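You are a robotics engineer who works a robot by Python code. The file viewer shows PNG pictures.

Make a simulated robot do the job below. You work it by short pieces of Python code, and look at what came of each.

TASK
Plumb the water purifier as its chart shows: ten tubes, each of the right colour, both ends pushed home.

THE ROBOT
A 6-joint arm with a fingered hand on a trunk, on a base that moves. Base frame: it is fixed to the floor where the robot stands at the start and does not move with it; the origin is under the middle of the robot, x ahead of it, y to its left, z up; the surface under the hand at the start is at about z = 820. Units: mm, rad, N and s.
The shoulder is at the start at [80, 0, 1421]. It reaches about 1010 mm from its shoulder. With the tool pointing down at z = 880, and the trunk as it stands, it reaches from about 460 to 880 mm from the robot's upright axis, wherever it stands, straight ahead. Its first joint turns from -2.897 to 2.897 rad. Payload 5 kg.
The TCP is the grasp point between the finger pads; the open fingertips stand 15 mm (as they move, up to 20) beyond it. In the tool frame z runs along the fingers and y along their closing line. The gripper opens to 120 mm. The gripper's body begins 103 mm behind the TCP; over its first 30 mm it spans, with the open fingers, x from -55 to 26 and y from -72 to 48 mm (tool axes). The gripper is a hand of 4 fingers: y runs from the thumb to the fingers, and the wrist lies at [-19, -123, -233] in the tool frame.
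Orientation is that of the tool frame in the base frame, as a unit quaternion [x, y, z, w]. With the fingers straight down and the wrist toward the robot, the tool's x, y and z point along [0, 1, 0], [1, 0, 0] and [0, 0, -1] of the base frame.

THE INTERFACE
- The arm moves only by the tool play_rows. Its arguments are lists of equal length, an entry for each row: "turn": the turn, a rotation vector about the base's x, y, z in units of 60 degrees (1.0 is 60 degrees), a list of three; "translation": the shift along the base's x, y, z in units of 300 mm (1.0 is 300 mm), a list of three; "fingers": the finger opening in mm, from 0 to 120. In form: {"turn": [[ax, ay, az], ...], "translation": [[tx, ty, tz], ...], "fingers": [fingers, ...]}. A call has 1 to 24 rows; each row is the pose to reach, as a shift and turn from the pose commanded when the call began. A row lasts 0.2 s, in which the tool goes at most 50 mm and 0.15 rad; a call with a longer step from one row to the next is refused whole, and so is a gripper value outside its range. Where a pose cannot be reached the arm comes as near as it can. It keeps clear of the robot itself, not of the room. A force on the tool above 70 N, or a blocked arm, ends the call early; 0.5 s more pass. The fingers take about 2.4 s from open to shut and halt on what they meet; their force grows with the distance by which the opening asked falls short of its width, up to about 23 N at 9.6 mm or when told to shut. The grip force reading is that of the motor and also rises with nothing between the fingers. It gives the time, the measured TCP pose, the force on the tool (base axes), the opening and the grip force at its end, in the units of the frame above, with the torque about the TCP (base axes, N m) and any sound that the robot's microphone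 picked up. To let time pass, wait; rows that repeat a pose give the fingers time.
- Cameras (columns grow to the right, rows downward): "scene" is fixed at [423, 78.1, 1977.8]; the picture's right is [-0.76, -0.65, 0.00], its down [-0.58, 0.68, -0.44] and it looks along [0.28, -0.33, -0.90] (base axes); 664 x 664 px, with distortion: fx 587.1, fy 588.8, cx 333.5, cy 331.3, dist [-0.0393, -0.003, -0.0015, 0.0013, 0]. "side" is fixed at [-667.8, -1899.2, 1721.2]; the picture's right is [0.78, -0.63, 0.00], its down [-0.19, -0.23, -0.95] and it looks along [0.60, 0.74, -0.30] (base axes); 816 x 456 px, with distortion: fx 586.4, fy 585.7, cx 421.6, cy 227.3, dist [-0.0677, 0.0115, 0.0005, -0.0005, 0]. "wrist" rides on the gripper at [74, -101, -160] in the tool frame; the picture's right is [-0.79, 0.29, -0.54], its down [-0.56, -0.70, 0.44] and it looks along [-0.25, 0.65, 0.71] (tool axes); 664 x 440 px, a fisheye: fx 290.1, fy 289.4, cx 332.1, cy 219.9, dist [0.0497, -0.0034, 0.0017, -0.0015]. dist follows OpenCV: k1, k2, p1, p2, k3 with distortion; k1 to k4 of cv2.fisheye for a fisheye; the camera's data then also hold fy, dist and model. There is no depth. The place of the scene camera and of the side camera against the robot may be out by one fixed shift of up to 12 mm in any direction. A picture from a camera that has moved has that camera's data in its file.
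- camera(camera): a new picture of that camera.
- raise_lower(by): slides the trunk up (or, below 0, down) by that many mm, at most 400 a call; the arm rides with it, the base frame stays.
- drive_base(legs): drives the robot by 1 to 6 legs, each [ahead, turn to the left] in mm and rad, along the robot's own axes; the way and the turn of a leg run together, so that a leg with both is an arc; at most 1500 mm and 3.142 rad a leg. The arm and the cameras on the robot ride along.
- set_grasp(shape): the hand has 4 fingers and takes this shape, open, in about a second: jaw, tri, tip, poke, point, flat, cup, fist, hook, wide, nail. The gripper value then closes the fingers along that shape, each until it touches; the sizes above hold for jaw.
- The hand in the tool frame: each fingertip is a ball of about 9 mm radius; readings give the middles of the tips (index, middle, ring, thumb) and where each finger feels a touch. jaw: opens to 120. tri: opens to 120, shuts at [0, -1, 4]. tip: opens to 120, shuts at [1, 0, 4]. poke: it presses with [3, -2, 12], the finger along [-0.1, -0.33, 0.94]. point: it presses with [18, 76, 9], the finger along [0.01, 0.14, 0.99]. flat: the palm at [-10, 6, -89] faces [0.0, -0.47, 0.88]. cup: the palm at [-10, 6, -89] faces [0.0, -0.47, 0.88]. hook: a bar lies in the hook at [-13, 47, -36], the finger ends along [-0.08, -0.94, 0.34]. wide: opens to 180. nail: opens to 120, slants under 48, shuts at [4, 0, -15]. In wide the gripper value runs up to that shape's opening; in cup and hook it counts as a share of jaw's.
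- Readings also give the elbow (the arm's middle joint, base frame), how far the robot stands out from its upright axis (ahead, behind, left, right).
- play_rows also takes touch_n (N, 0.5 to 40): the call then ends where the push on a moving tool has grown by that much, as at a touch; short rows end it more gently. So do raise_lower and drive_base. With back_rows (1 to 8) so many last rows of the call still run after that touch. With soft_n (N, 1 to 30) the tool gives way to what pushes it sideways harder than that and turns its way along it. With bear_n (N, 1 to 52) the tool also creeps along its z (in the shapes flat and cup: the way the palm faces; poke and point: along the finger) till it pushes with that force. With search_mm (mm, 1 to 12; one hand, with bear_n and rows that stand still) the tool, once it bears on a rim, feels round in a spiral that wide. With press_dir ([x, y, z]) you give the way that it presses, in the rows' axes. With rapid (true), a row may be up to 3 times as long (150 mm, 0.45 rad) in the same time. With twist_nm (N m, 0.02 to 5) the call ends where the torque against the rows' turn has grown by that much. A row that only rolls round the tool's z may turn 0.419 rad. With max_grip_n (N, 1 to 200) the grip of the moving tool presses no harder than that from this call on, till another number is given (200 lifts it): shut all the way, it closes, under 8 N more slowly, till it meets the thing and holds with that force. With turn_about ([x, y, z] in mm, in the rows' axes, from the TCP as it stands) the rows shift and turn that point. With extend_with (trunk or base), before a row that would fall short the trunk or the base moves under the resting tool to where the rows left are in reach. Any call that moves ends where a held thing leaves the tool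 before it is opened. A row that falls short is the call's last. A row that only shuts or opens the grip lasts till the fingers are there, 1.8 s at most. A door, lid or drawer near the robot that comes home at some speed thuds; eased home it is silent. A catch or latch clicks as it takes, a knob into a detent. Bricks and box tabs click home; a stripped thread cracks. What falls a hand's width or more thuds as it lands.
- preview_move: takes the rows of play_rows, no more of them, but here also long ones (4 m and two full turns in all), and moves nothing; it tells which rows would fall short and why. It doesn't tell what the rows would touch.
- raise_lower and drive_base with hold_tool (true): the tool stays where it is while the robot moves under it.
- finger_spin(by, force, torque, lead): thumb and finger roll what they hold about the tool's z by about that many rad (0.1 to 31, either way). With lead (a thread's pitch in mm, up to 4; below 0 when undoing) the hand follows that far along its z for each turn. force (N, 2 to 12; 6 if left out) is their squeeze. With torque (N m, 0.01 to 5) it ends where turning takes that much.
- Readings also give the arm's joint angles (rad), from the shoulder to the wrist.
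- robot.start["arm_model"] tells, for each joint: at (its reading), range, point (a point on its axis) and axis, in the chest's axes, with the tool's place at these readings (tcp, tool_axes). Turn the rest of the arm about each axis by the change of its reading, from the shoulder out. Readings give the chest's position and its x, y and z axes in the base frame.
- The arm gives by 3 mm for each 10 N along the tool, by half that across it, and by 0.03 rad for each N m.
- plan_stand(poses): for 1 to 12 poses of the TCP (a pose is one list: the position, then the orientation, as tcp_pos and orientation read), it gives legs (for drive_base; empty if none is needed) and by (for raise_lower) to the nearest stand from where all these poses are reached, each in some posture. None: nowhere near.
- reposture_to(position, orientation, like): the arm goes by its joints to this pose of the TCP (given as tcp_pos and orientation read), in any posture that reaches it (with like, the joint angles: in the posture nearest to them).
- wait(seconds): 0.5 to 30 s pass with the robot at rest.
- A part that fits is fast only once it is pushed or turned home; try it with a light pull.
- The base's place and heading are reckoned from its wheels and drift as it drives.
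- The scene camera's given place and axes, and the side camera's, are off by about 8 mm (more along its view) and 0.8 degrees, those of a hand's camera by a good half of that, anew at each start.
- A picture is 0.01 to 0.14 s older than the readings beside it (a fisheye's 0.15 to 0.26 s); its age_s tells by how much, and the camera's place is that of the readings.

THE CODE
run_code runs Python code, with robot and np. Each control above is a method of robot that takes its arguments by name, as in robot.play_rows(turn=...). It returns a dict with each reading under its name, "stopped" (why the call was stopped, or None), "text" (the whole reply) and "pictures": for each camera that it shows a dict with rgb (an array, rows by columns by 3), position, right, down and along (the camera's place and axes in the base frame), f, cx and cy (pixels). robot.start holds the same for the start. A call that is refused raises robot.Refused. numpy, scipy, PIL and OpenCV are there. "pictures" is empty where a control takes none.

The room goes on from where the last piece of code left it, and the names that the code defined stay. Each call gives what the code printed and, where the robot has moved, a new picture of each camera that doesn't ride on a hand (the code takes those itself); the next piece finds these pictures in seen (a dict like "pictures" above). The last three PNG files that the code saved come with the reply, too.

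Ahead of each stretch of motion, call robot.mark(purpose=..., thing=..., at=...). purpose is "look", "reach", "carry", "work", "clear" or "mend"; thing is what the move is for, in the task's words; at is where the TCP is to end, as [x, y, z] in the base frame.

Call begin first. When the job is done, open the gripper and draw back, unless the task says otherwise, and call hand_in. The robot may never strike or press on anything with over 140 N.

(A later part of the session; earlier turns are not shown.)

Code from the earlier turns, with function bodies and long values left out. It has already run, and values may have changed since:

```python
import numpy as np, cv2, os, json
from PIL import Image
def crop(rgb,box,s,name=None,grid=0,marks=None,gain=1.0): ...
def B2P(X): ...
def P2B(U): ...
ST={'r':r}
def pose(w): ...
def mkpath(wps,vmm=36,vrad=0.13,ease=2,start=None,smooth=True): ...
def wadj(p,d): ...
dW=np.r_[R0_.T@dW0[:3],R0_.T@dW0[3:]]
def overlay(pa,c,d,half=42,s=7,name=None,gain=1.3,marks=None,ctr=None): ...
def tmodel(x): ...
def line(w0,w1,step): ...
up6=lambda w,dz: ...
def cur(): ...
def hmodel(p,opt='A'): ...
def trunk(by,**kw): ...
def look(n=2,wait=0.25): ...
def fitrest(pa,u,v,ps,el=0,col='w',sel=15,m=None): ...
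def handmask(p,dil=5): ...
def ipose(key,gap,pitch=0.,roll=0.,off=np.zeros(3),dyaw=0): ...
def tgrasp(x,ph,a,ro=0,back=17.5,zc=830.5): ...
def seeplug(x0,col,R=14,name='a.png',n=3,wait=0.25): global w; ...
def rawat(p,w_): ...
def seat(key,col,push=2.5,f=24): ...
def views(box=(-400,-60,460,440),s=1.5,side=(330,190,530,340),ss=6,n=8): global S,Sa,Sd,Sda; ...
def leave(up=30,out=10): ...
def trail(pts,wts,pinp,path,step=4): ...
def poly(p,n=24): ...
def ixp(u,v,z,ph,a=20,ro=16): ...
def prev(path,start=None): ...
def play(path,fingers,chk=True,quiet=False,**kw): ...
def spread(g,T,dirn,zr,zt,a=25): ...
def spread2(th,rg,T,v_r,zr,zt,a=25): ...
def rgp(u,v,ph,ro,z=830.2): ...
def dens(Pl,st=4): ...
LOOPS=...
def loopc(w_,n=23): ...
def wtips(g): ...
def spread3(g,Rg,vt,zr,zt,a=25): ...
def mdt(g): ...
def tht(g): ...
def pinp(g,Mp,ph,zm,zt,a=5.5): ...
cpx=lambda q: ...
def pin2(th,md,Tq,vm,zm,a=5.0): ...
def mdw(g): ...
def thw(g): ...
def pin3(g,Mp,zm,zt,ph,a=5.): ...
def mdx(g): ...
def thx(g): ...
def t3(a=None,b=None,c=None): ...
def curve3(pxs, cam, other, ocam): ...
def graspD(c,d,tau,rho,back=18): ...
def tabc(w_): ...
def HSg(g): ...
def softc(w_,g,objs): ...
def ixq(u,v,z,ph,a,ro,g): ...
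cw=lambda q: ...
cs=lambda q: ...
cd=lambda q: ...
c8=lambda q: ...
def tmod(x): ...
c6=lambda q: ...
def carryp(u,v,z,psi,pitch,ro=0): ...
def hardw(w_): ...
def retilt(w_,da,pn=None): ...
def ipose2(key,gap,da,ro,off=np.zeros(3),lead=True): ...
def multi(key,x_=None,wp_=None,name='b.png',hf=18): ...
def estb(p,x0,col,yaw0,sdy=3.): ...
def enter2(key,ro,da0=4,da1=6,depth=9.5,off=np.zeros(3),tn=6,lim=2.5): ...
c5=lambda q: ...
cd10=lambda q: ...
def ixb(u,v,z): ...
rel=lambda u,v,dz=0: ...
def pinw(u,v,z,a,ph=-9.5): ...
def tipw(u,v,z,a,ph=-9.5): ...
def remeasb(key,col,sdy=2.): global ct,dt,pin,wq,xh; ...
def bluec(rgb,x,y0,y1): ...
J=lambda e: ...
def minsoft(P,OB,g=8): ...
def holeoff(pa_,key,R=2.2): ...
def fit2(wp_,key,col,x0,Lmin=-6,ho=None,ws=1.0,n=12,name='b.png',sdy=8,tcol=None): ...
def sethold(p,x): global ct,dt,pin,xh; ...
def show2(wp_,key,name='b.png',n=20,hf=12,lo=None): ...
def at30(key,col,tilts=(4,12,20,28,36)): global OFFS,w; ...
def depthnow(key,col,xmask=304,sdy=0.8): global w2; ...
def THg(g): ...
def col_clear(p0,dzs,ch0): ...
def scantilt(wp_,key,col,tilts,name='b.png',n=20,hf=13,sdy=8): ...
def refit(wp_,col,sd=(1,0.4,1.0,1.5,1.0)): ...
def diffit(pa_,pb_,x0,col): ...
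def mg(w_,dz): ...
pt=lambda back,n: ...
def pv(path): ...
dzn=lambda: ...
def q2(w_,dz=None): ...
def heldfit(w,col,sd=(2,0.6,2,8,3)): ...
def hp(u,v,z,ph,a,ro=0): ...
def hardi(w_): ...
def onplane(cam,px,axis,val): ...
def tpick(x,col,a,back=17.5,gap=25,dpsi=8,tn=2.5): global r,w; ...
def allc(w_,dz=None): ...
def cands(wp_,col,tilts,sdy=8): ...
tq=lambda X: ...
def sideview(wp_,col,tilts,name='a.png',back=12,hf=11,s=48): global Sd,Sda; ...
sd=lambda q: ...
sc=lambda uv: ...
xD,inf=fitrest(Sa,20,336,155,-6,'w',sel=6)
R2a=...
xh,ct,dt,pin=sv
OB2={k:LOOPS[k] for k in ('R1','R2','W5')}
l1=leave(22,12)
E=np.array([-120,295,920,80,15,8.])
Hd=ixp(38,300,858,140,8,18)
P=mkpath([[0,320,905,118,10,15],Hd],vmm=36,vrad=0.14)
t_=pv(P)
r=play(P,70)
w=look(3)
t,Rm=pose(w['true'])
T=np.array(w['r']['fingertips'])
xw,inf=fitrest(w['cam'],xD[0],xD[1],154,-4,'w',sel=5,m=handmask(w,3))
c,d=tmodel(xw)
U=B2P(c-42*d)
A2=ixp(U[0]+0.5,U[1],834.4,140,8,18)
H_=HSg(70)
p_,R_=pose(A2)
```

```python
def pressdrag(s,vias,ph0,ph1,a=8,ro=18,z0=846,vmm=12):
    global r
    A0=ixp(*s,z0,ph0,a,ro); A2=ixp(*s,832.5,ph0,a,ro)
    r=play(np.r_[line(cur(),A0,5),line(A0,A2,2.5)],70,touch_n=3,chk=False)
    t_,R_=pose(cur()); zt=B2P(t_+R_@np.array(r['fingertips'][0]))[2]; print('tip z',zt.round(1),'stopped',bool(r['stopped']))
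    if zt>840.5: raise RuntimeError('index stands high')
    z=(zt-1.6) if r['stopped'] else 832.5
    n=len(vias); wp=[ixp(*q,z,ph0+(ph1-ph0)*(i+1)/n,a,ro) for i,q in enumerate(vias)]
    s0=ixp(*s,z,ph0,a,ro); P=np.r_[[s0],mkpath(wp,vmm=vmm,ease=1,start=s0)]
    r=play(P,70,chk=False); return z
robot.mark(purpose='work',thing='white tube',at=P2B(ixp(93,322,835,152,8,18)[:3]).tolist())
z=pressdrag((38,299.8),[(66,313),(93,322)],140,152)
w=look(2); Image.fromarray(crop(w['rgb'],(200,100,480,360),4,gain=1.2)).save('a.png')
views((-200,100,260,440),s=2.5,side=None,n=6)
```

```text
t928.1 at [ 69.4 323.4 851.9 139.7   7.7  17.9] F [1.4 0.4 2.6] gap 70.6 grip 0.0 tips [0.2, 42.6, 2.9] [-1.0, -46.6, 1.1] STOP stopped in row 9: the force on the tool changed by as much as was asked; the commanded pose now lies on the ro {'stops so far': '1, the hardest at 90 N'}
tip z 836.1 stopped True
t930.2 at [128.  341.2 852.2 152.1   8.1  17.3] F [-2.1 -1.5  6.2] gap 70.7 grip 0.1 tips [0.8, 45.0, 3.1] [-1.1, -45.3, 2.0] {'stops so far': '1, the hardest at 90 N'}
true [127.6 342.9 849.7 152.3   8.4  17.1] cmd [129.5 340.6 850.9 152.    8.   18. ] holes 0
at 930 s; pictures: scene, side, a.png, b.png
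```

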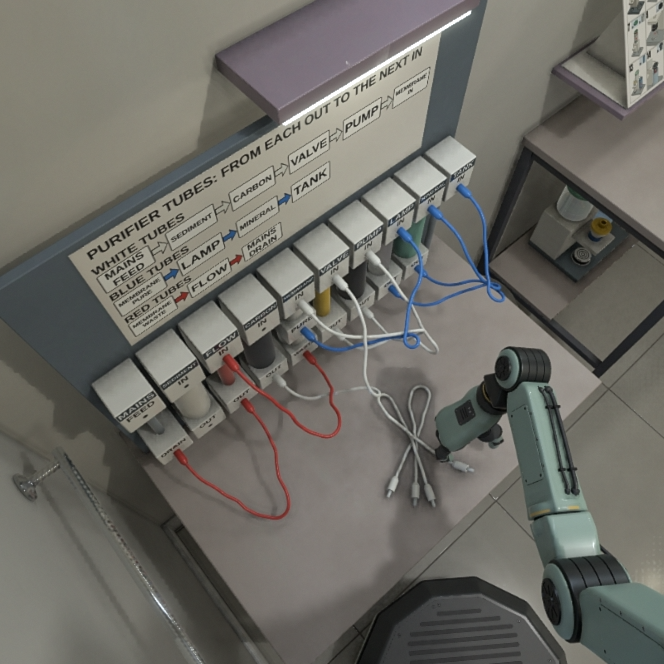

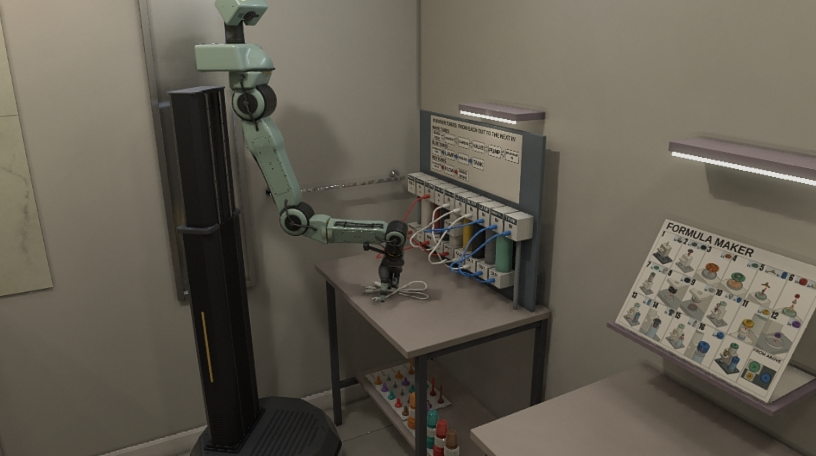

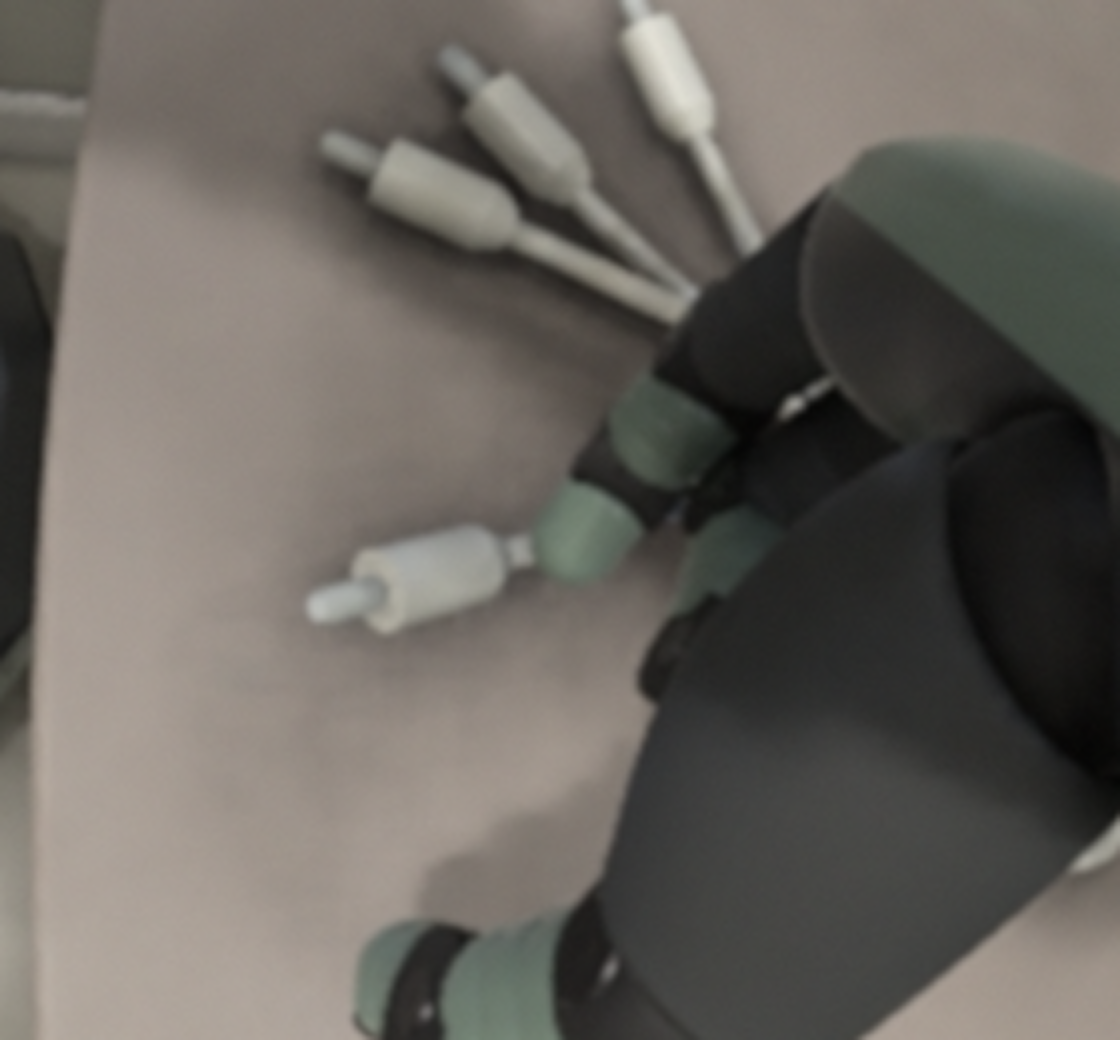

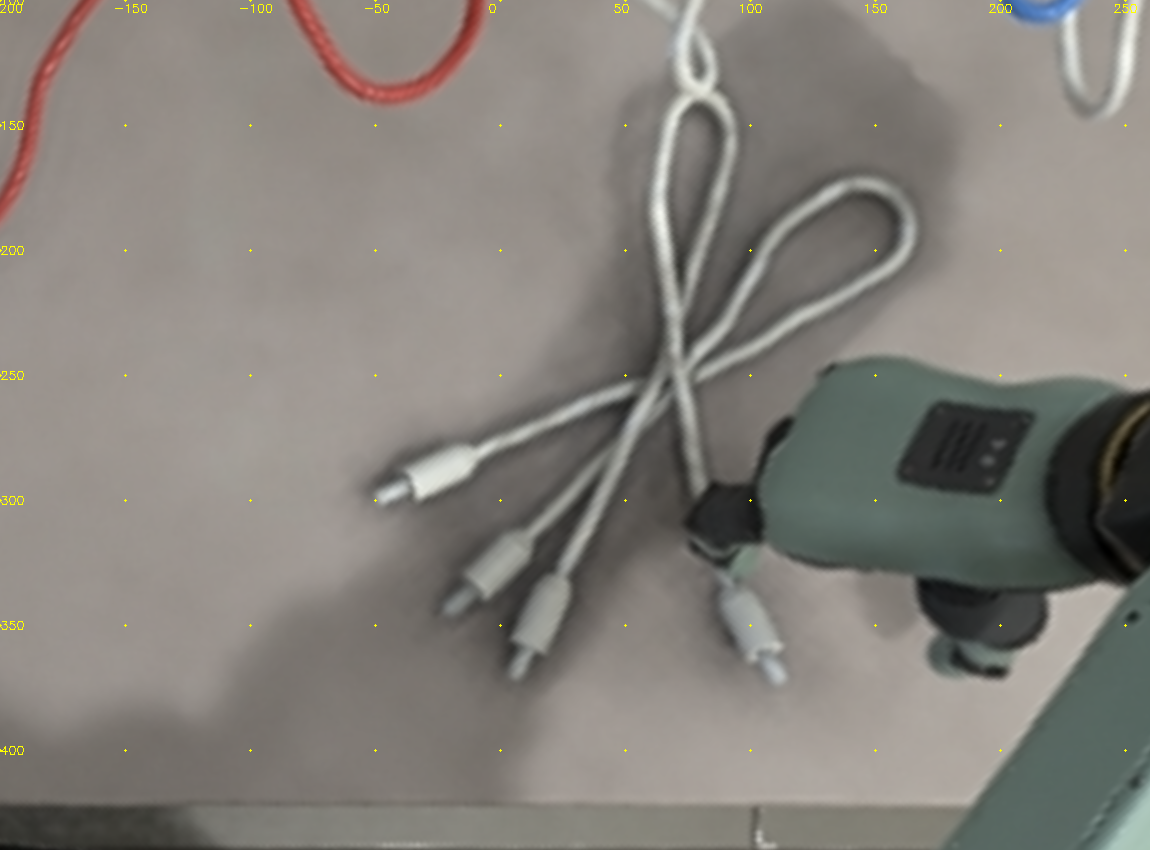

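```python
print(ST['r']['joint angles'],[ (k,v) for k,v in ST['r'].items() if k.startswith('joints allow')])
for ph in (165,175,183,190):
    w_=hp(92,345,832,ph,26); print(ph,mg(w_,dzn()),pv([hp(110,345,860,ph-10,20),w_])[:90].replace('\n',' '))
```

```text
[-0.014, 0.199, 0.0, 1.37, 0.332, -1.731, -1.625] [("joints allow a turn about the tool's z of", [4.189, -1.571])]
165  0.27j4 every row is in reach fingertips at the last pose, as now bent (base frame): [[426.0, -242
175  0.29j4 every row is in reach fingertips at the last pose, as now bent (base frame): [[418.0, -241
183  0.23j2 every row is in reach fingertips at the last pose, as now bent (base frame): [[412.0, -240
190   --   would fall short: row 2 (row 2: the arm is stretched; short by 3.0 mm and 0.017 rad; the l
at 930 s; pictures: scene, side
```

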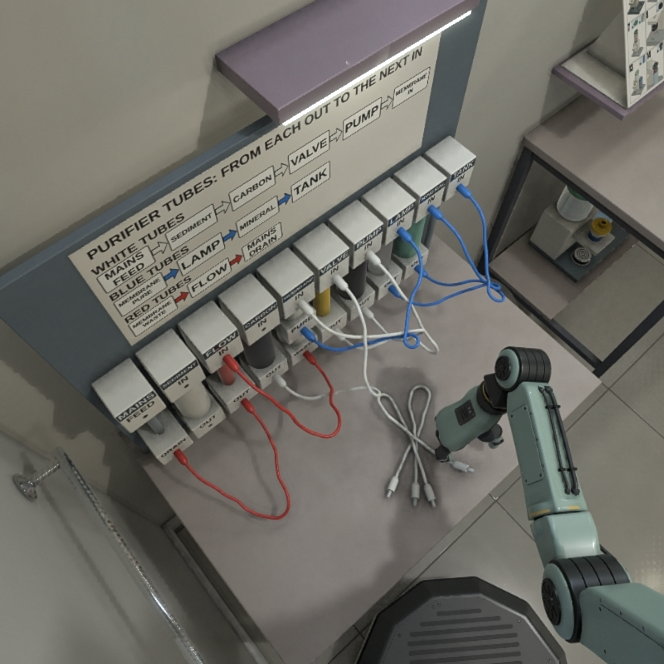

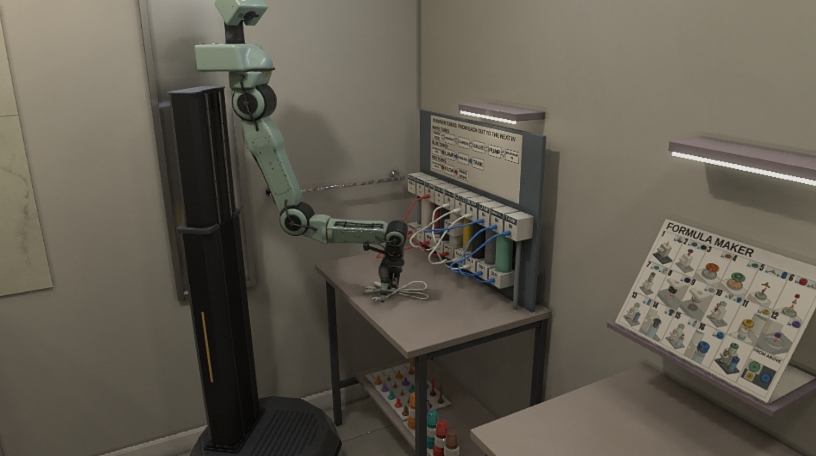

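```python
ST['cmd']=w['true'].copy(); c0=cur()
xg=np.array([95,361,827.3,190,0]); H=up6(tgrasp(xg,177,26),32)
P=mkpath([up6(c0,24),(c0+H)/2+[0,0,20,0,0,0],H],vmm=16,vrad=0.12,ease=1); OB3={k:LOOPS[k] for k in ('W1','W2','B3','W5')}
t_=pv(P); print(len(P),t_[:40],minsoft(P,OB3,50),[softc(x_,g_,{}) for x_,g_ in zip(P,np.linspace(70,25,len(P)))]); assert t_.startswith('every')
robot.mark(purpose='reach',thing='white tube',at=P2B(up6(H,-32)[:3]).tolist())
r=play(P,[70]+np.linspace(64,25,len(P)-1).tolist(),chk=False)
x=seeplug(xg,'w',R=16)
views((-200,100,260,440),s=2.5,side=None,n=6)
```

```text
7 every row is in reach
fingertips at the  33 [' tab 12 hard 91', ' tab 32 hard 104', ' tab 40 hard 102', ' tab 44 hard 95', ' tab 40 hard 87', ' tab 35 hard 77', ' tab 30 hard 71']
t932.3 at [ 92.1 347.  848.6 177.2  25.7   0.8] F [ 0.  -0.5 -0.1] gap 29.6 grip 3.8 tips [3.4, 21.8, -15.2] [2.7, -25.6, -16.8] {'stops so far': '1, the hardest at 90 N'}
true [ 93.  346.8 846.9 177.3  25.7   0.7] cmd [ 90.5 347.2 846.6 177.   26.    0. ] holes 0
tips [array([ 71.2, 342.3, 861.8]), array([118.6, 343.2, 863.6])]
plug [ 99.1 365.8 827.3 196.4  -0.7] score 20.3 0.62 77.0
in tool (back,y,h,tilt,yaw) [ 23.2   2.2  35.2  26.7 -19.1]
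at 932 s; pictures: scene, side, a.png, b.png
```

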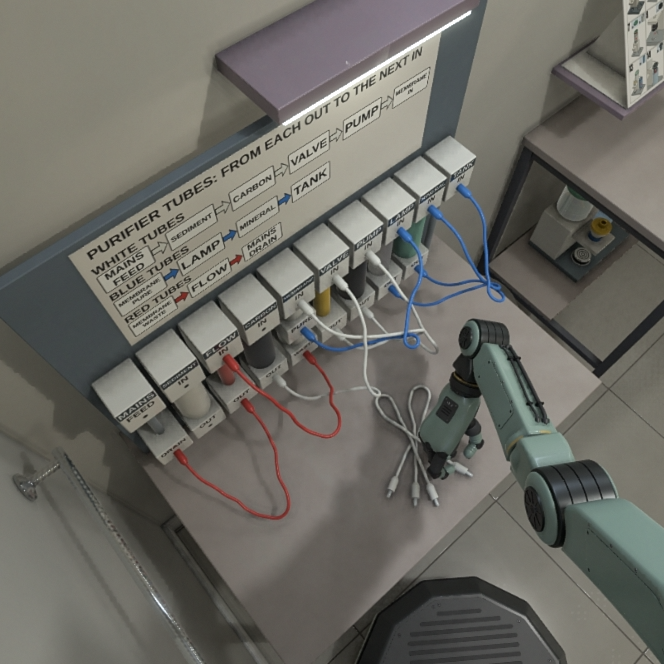

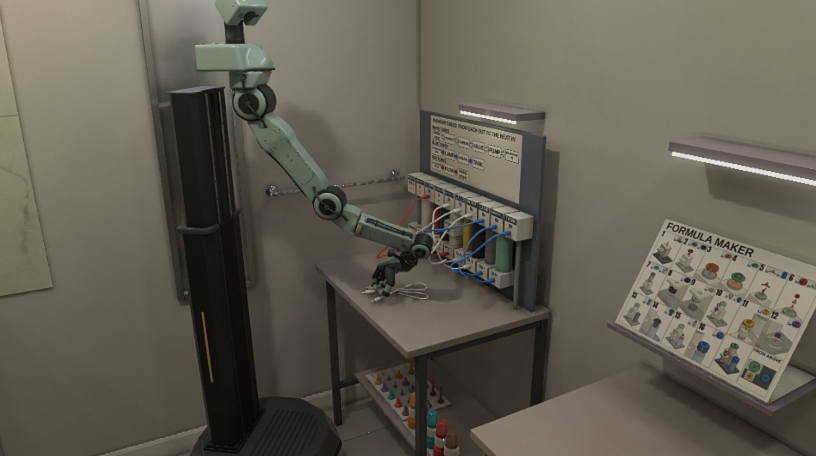

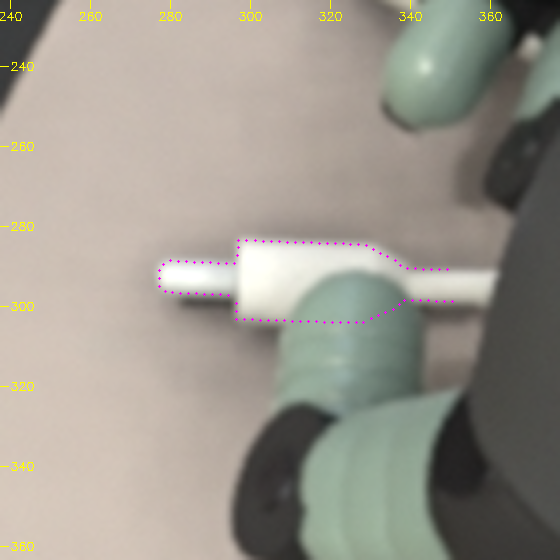

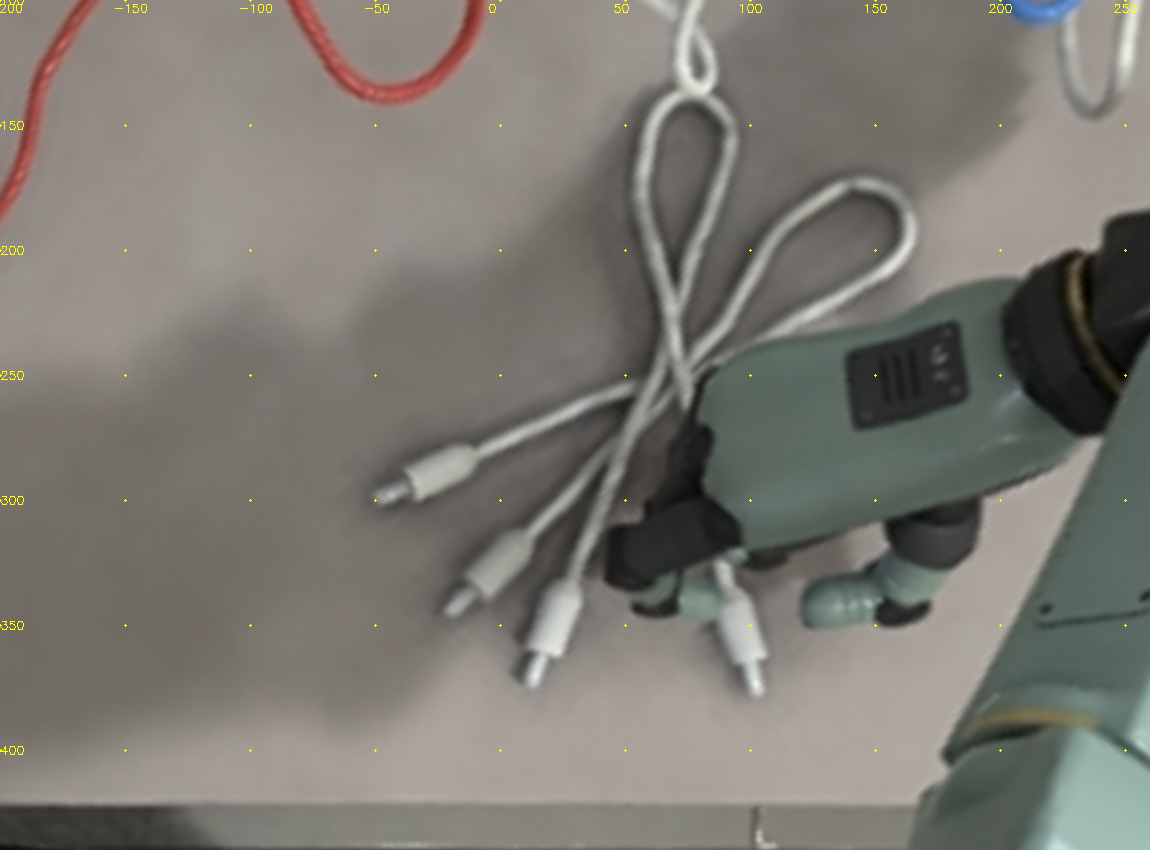

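```python
Cc=dens(np.array([[16,362,828],[28,333,829],[38,305,831],[47,283,833],[62,250,834.]])); Bc=dens(np.array([[12,314,827],[45,280,825],[75,250,829.]]))
for ph,a in ((183,26),(182,24)):
    g=tgrasp(x,ph,a); print(softc(g,25,{'C':Cc,'B':Bc}),softc(g,7,{'C':Cc,'B':Bc}),mg(g,dzn()),pv([g])[:30])
H_=HSg(25); p_,R_=pose(g); print(np.c_[B2P(p_+H_[13:,:3]@R_.T),H_[13:,3]].round(0))
```

```text
C:2(20) B:12(20) tab -2 hard 39 C:2(20) B:12(20) tab -2 hard 39  0.27j2 every row is in reach
fingerti
C:3(20) B:13(20) tab -2 hard 42 C:3(20) B:13(20) tab -2 hard 42  0.25j4 every row is in reach
fingerti
[[140. 328. 870.  16.]
 [135. 343. 831.  12.]
 [ 35. 340. 856.  12.]
 [ 53. 348. 831.  10.]
 [ 54. 323. 847.  11.]
 [ 80. 325. 844.  10.]
 [ 96. 321. 855.   9.]
 [ 55. 302. 840.  11.]
 [ 83. 302. 841.  10.]
 [ 99. 296. 858.   9.]
 [ 71. 350. 830.   9.]
 [114. 345. 828.   9.]]
at 932 s; pictures: scene, side
```

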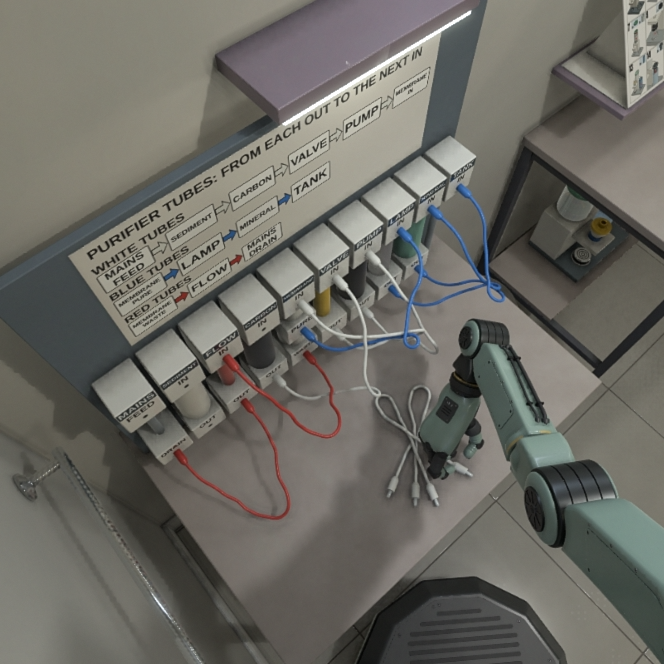

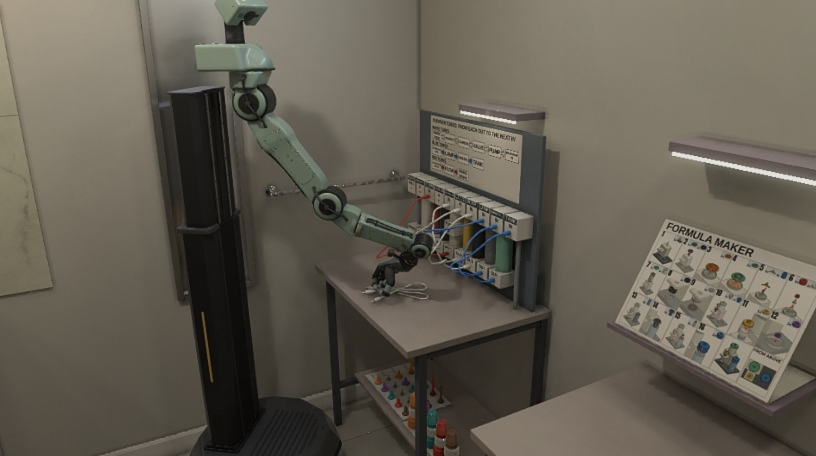

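```python
g=tgrasp(x,183,25.5); r=play(mkpath([up6(g,14)],vmm=12,ease=1),25,chk=False)
tpick(x,'g',25.5,back=17.8,dpsi=x[3]-183)
```

```text
t933.4 at [ 91.4 351.4 829.3 182.6  25.3   0.1] F [0.2 0.5 0.1] gap 24.1 grip 0.0 tips [4.0, 20.8, -14.2] [2.8, -22.7, -15.8] {'stops so far': '1, the hardest at 90 N'}
t934.4 at [ 89.9 350.2 814.4 182.6  25.4   0.1] F [0.1 0.7 1.3] gap 24.1 grip 0.1 tips [4.0, 20.8, -14.2] [2.8, -22.7, -15.8] touch [None, None, None, [-1.7, -15.9, -5.8]] {'stops so far': '1, the hardest at 90 N'}
t936.3 at [ 92.7 349.4 814.3 182.5  25.2   0.4] F [-0.1  1.8  5.7] gap 8.1 grip 23.1 tips [8.8, 11.8, -15.0] [3.7, -15.9, -16.8] touch [[6.6, 5.1, -13.6], None, None, [4.4, -10.1, -11.9]] {'stops so far': '1, the hardest at 90 N'}
true [ 91.1 351.9 812.2 182.8  25.4   0.3] cmd [ 92.7 349.4 814.3 182.5  25.2   0.4] holes 0
[ 18.5  -1.8   0.9  25.5 -13.6]
[15.7  0.1 -0.1 27.1 -8.4] 0.89 38.0
at 936 s; pictures: scene, side, a.png
```

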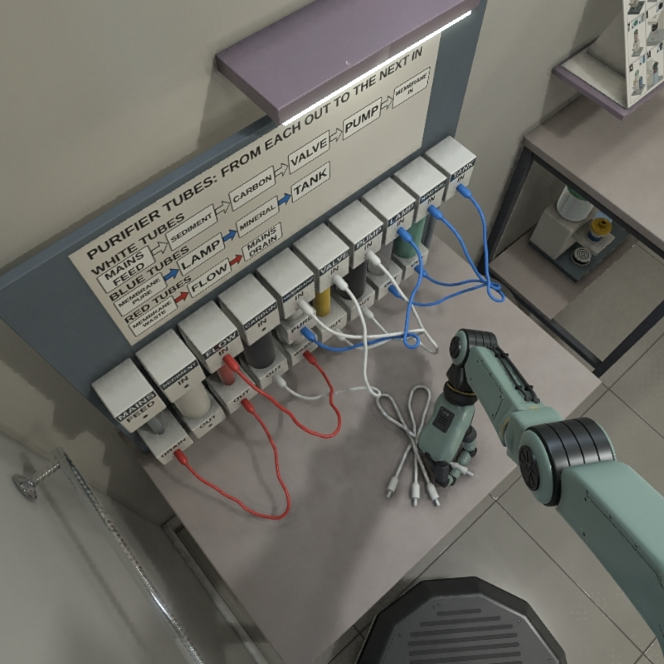

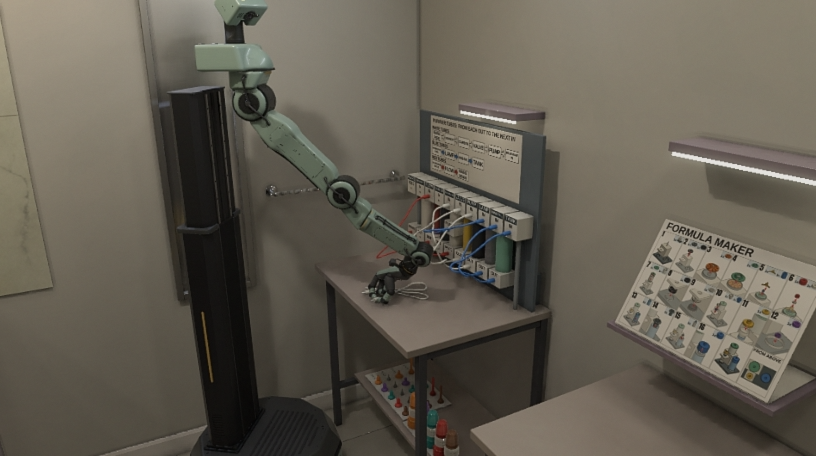

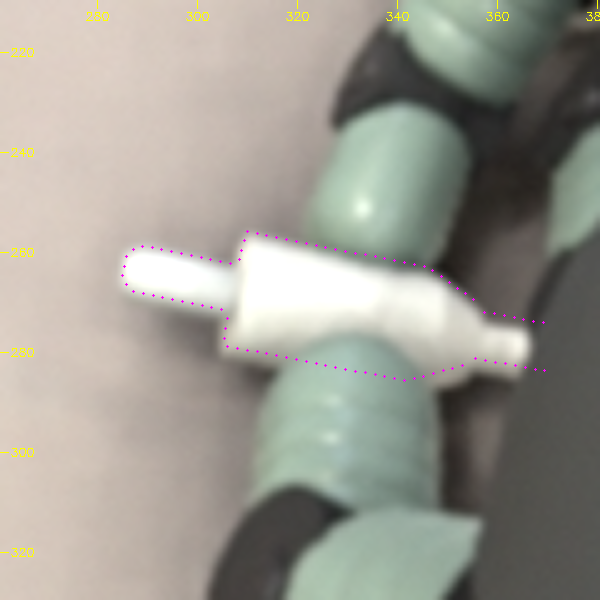

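```python
xx=xh.copy(); xx[3]=25.5; xx[4]=-8; xx[0]=16; xx[2]=1; sethold(w,xx); key='SED_B'
c0=cur(); M=hp(-165,240,925,65,38,0)
P1=mkpath([up6(c0,25)+[0,0,0,-2,2,0],hp(45,335,885,160,33),hp(-60,305,915,110,36),M],vmm=26,vrad=0.13); print(len(P1),pv(P1)[:120])
OB2={k:LOOPS[k] for k in ('R1','R2','W5','W1')}
for w_ in P1[::2]: print(w_.round(0),softc(w_,8,OB2),mg(w_,dzn()),round(q2(w_),2))
print([(mg(M,dz),round(q2(M,dz),2)) for dz in (114,50,0,-50,-95)])
RO=-21; A=ipose2(key,28,6,RO,lead=False)
P2=mkpath([hp(-205,175,930,38,37,-8),hp(-224,100,918,8,34,-18),A],vmm=22,vrad=0.11,start=M)
for w_ in P2: print(w_.round(0),softc(w_,8,{k:LOOPS[k] for k in ('R1','R2')}),mg(w_,-95),round(q2(w_,-95),2),allc(w_,-95))
for ro in (-17,-19,-21,-23,-25):
    w_=retilt(ipose(key,-15,0,ro),1); print(ro,w_.round(0),hardi(w_),mg(w_,-95))
```

```text
19 every row is in reach
fingertips at the last pose, as now bent (base frame): [[567.0, -51.0, 928.0], [528.0, -82.0, 958.
[ 90. 352. 821. 182.  26.   0.] R1:170(11) R2:259(11) W5:112(4) W1:11(2) tab 4 hard 45  0.24j4 0.6
[ 69. 346. 851. 172.  30.   0.] R1:147(11) R2:240(15) W5:97(11) W1:26(2) tab 35 hard 71  0.10j4 0.5
[ 37. 338. 868. 158.  33.   0.] R1:127(11) R2:213(15) W5:79(11) W1:45(2) tab 51 hard 84  0.08j4 0.41
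[  6. 328. 879. 143.  34.   0.] R1:111(10) R2:190(15) W5:68(11) W1:71(2) tab 62 hard 93  0.13j4 0.29
[-25. 318. 888. 129.  35.   0.] R1:95(15) R2:172(15) W5:64(11) W1:103(2) tab 70 hard 100  0.24j4 0.17
[-56. 304. 895. 115.  36.   0.] R1:74(15) R2:152(16) W5:64(11) W1:137(4) tab 77 hard 106  0.41j4 0.05
[-89. 287. 900. 101.  36.   0.] R1:56(15) R2:128(16) W5:69(11) W1:166(11) tab 82 hard 110  0.64j4 -0.07
[-121.  268.  905.   86.   37.    0.] R1:45(15) R2:105(16) W5:81(11) W1:186(11) tab 87 hard 114  0.84j2 -0.18
[-154.  247.  908.   72.   38.    0.] R1:38(15) R2:82(16) W5:101(11) W1:212(11) tab 90 hard 117  0.78j2 -0.25
[-171.  236.  910.   65.   38.    0.] R1:37(15) R2:72(16) W5:113(15) W1:227(11) tab 91 hard 118  0.77j2 -0.26
[(' 0.77j2', np.float64(-0.26)), (' 0.58j2', np.float64(-0.26)), (' 0.44j2', np.float64(-0.25)), (' 0.32j2', np.float64(-0.21)), (' 0.22j2', np.float64(-0.16))]
[-173.  231.  911.   63.   38.   -1.] R1:36(15) R2:70(16) tab 92 hard 118  0.22j2 -0.16 (99, 22, 0)
[-178.  222.  911.   59.   38.   -2.] R1:34(15) R2:66(16) tab 92 hard 120  0.23j2 -0.15 (99, 22, 0)
[-185.  207.  912.   54.   38.   -3.] R1:33(15) R2:60(16) tab 91 hard 121  0.26j2 -0.13 (99, 22, 0)
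[-191.  193.  912.   48.   37.   -5.] R1:33(9) R2:54(16) tab 90 hard 123  0.30j2 -0.1 (99, 22, 0)
[-198.  179.  913.   42.   37.   -7.] R1:35(15) R2:49(16) tab 89 hard 124  0.36j2 -0.05 (99, 22, 0)
[-203.  165.  912.   37.   37.   -9.] R1:37(15) R2:45(16) tab 88 hard 125  0.43j2 -0.0 (99, 22, 0)
[-208.  151.  912.   31.   36.  -10.] R1:40(15) R2:41(16) tab 86 hard 112  0.51j2 0.06 (99, 22, 0)
[-211.  137.  911.   26.   36.  -12.] R1:45(15) R2:37(16) tab 84 hard 89  0.53j4 0.13 (89, 12, 5)
[-214.  124.  909.   20.   35.  -14.] R1:50(15) R2:32(14) tab 80 hard 69  0.47j4 0.2 (69, 12, 5)
[-216.  109.  906.   15.   35.  -16.] R1:56(15) R2:27(14) tab 77 hard 54  0.41j4 0.27 (54, 12, 5)
[-217.   95.  903.    9.   35.  -17.] R1:64(15) R2:21(14) tab 73 hard 44  0.35j4 0.35 (44, 12, 5)
[-218.   79.  900.    3.   34.  -18.] R1:71(15) R2:18(14) tab 69 hard 40  0.30j4 0.44 (40, 12, 5)
[-219.   63.  897.   -3.   34.  -19.] R1:81(15) R2:19(14) tab 64 hard 38  0.25j4 0.54 (38, 12, 4)
[-219.   52.  894.   -7.   34.  -20.] R1:88(15) R2:12(13) tab 61 hard 27  0.22j4 0.62 (27, 12, 4)
[-219.   47.  893.   -9.   34.  -20.] R1:91(15) R2:9(13) tab 60 hard 23  0.21j4 0.66 (23, 12, 4)
-17 [-221.    6.  895.   -9.   29.  -17.] (np.float64(20.5), (np.int64(2), np.int64(5)))  0.25j4
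-19 [-220.    6.  895.   -9.   29.  -19.] (np.float64(22.0), (np.int64(2), np.int64(4)))  0.25j4
-21 [-220.    6.  896.   -9.   30.  -21.] (np.float64(17.6), (np.int64(2), np.int64(4)))  0.26j4
-23 [-219.    6.  896.   -9.   30.  -23.] (np.float64(13.5), (np.int64(2), np.int64(4)))  0.26j4
-25 [-219.    6.  896.   -9.   30.  -25.] (np.float64(9.5), (np.int64(2), np.int64(4)))  0.27j4
at 936 s; pictures: scene, side
```

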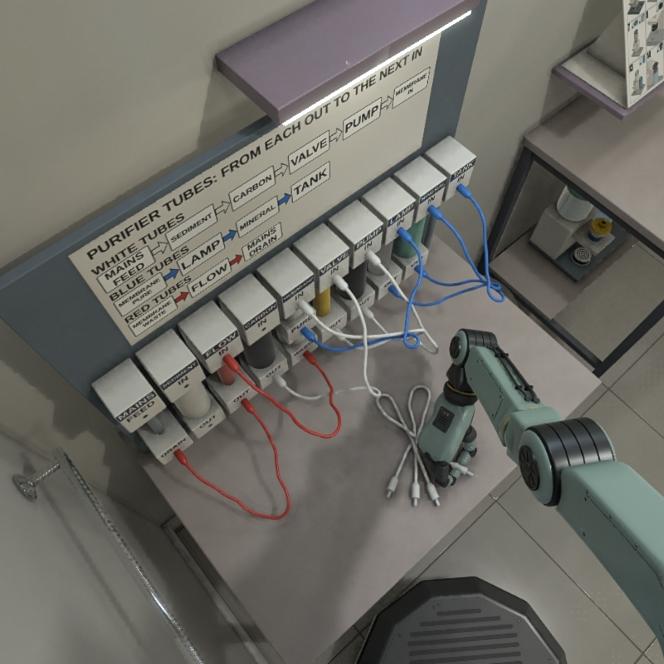

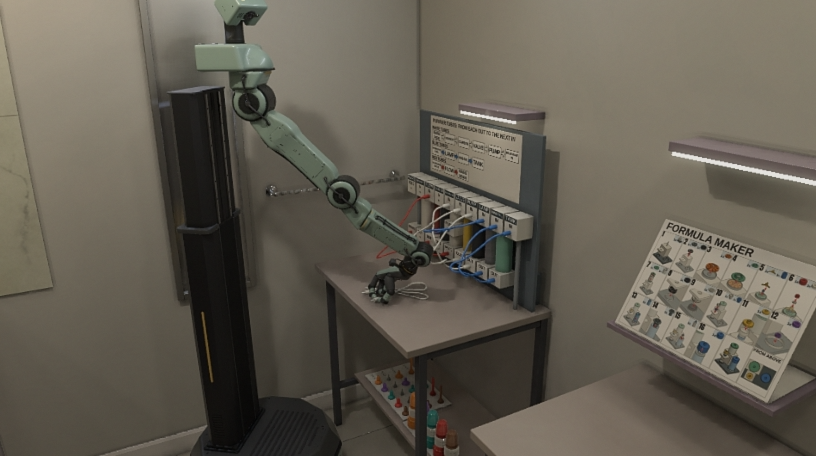

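```python
M=hp(-175,225,925,72,35,0)
P1=mkpath([up6(c0,25)+[0,0,0,-2,1,0],hp(45,335,882,160,31),hp(-65,298,915,112,34),M],vmm=26,vrad=0.13); t_=pv(P1); print(len(P1),t_[:40],minsoft(P1,OB2),q2(M),q2(M,0),mg(M,-90)); assert t_.startswith('every')
robot.mark(purpose='carry',thing='white tube',at=P2B(ipose(key,10,0,-18)[:3]).tolist())
r=play(P1,0)
r=trunk(-200,hold_tool=True); print(dzn())
w=look(3); xn=heldfit(w,'g'); overlay(wadj(w,dW),*hmodel(w)(xn),name='a.png',half=60,s=5,gain=1.1)
views((-400,-60,460,440),s=1.5,side=(320,220,460,320),ss=8,n=6)
```

```text
18 every row is in reach
fingertips at the  12 -0.18641686590768236 -0.17008269759175043  0.28j2
rows 18 ik True margin (0.09, 4, 3) hard (45.2, 11, 'table', 0) fingers (5.4, 14, 'table', 0) dq 0.24 q_end [ 0.14 -0.19  1.76  0.37 -0.77  0.37]
t940.5 at [-179.1  221.9  912.    72.    35.    -0.2] F [ 1.1 -0.5 -0.1] gap 5.9 grip 9.9 tips [6.0, 10.3, -14.4] [2.9, -17.1, -16.0] touch [[5.2, 5.1, -13.1], None, None, [3.6, -9.7, -14.0]] {'stops so far': '1, the hardest at 90 N'}
t943.9 at [-177.7  221.9  912.7   72.    35.    -0.2] F [ 0.  -0.5 -0.6] gap 6.1 grip 10.4 tips [6.0, 10.3, -14.4] [2.1, -17.0, -16.4] touch [[3.8, 4.1, -13.2], None, None, [2.8, -10.2, -13.0]] {'stops so far': '1, the hardest at 90 N'}
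-84.99999999999996
true [-178.   220.8  909.9   72.2   35.    -0.4] cmd [-180.2  221.9  909.8   72.    35.     0. ] holes 1
held [16.5 -0.1  1.3 24.9 -8.5] 0.85 52.0 gap 6.1 grip 10.4
at 944 s; pictures: scene, side, a.png, b.png, c.png
```

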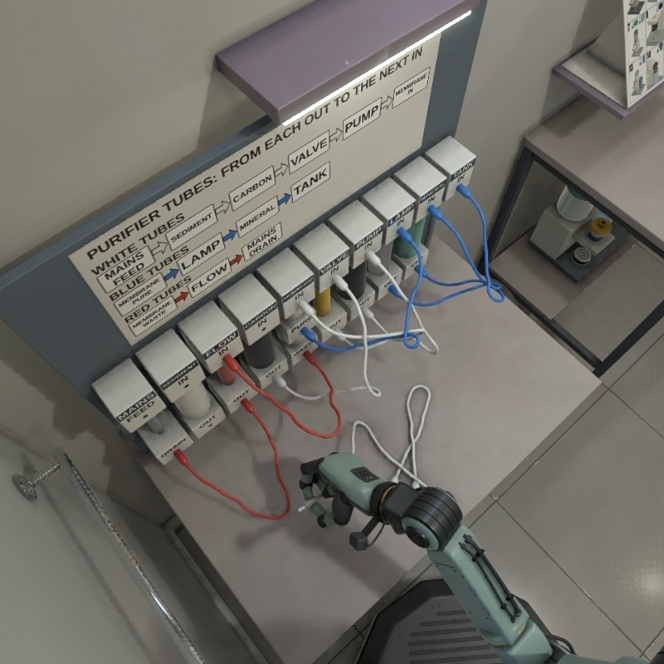

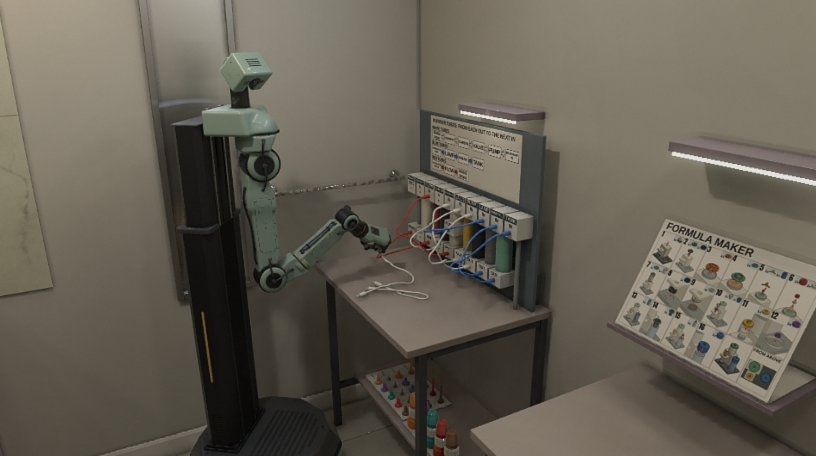

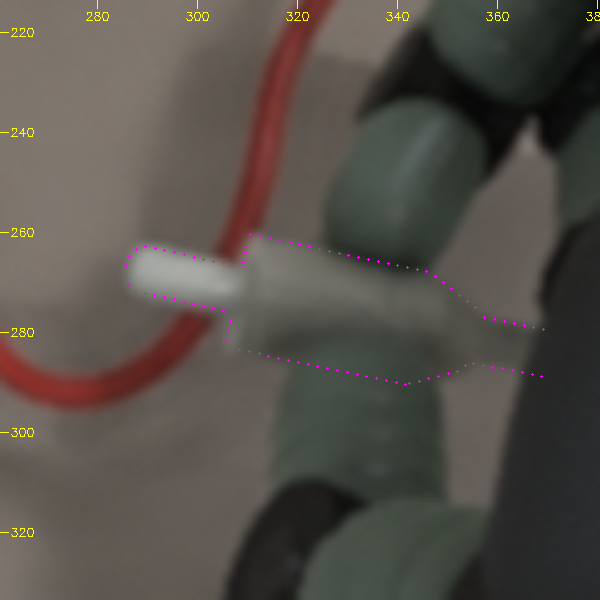

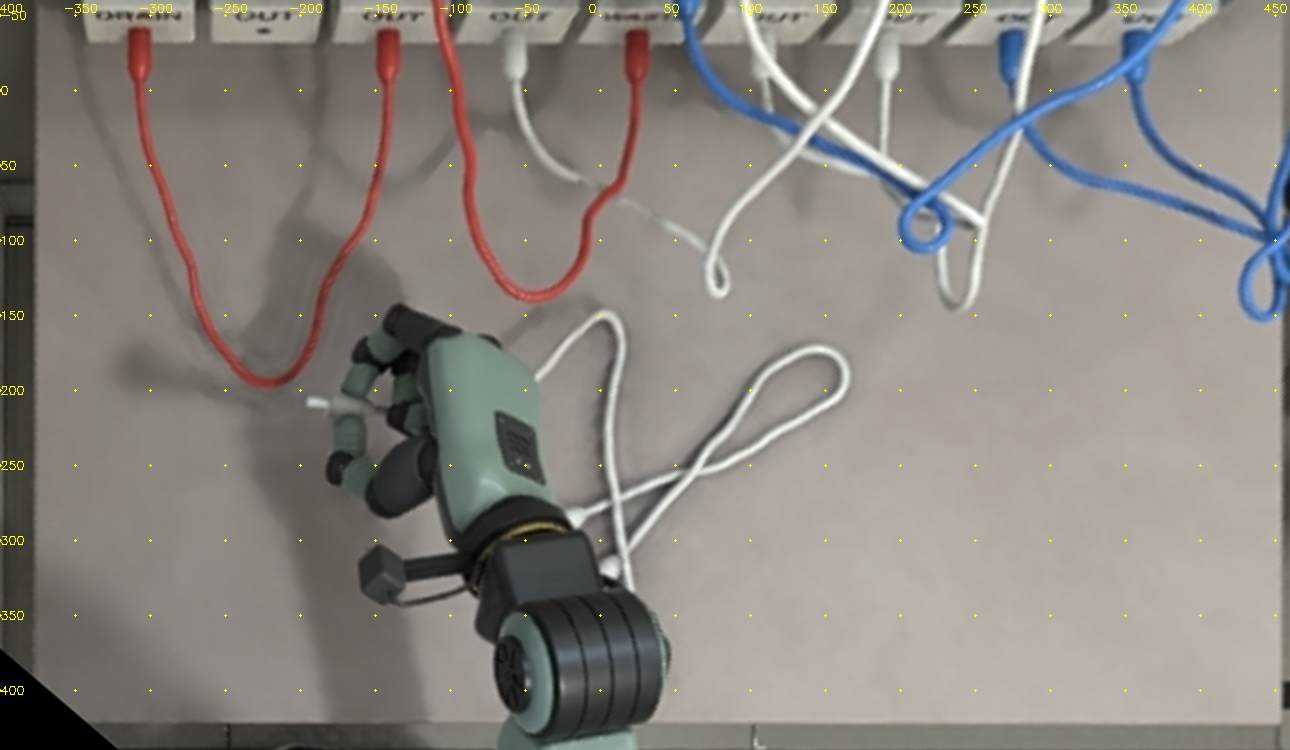

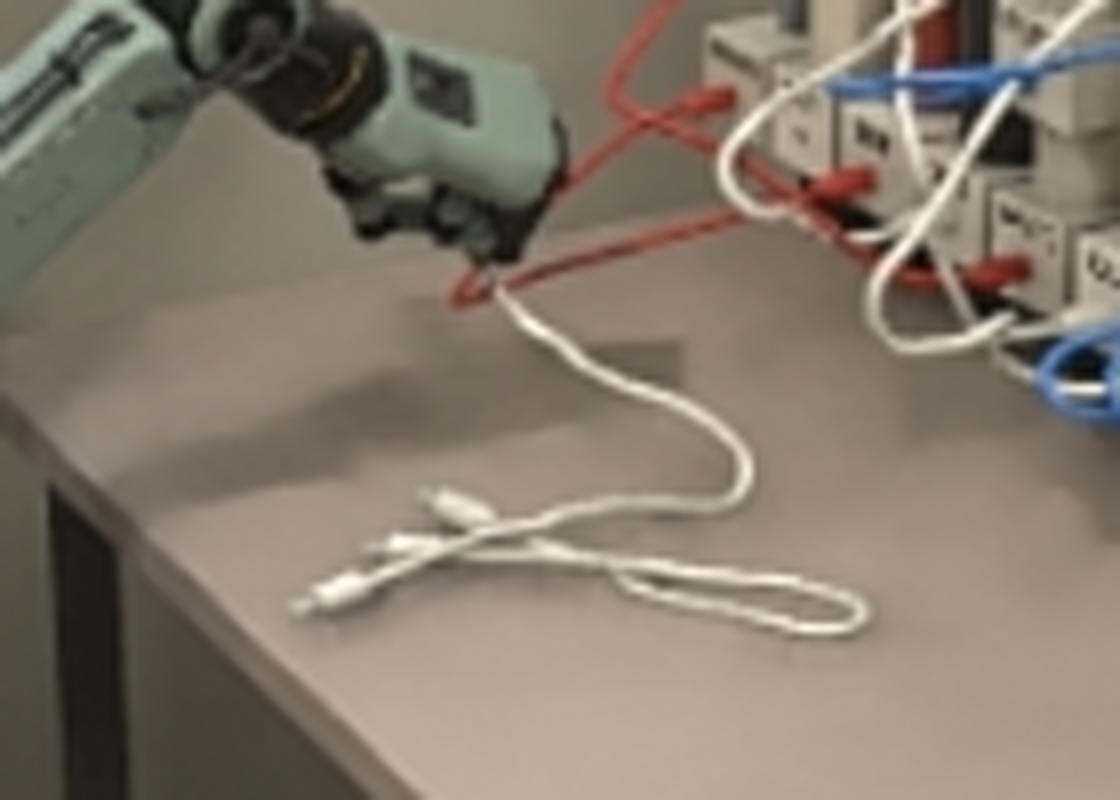

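```python
sethold(w,xn); ST['cmd']=w['true'].copy(); RO=-18; A=ipose2(key,28,6,RO,lead=False)
P2=mkpath([hp(-207,170,930,42,36,-7),hp(-224,100,919,10,34,-16),A],vmm=22,vrad=0.11); t_=pv(P2)
print(len(P2),t_[:40],minsoft(P2,{k:LOOPS[k] for k in ('R1','R2')}),min(allc(x_)[0] for x_ in P2),hardi(retilt(ipose(key,-15,0,RO),1)),mg(retilt(ipose(key,-15,0,RO),1),dzn())); assert t_.startswith('every')
robot.mark(purpose='carry',thing='white tube',at=P2B(A[:3]).tolist())
r=play(P2,0)
at30(key,'g',tilts=(12,20,28))
```

```text
16 every row is in reach
fingertips at the  14 29 (np.float64(20.3), (np.int64(2), np.int64(5)))  0.27j4
rows 16 ik True margin (0.21, 4, 15) hard (28.6, 2, 'wall', 15) fingers (44.6, 14, 'front', 15) dq 0.17 q_end [-0.43  0.66  1.01 -1.1  -1.8   2.22]
t947.6 at [-219.6   45.4  895.5   -9.2   33.5  -16.5] F [-0.3 -0.1  0.2] gap 5.0 grip 10.6 tips [6.0, 10.3, -14.4] [-0.2, -17.2, -15.6] touch [[3.2, 3.7, -11.7], None, None, [3.4, -10.2, -12.7]] {'stops so far': '1, the hardest at 90 N'}
true [-219.    48.1  894.7   -8.9   33.   -16.9] cmd [-218.9   46.2  894.4   -9.    33.5  -16.8] holes 1
held [16.4  0.7  3.  20.9 -8.8] yaws [np.float64(-8.8), np.float64(-8.8), np.float64(-8.8)] 0.61 32.0 tl 12.7 gap 5.0 grip 10.6
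(array([ 0.4, 30.6, -0.3]), np.float64(-3.4), np.float64(8.9)) ['SED_B']
hole off [-0.08  0.03]
at 956 s; pictures: scene, side, a.png, b.png
```

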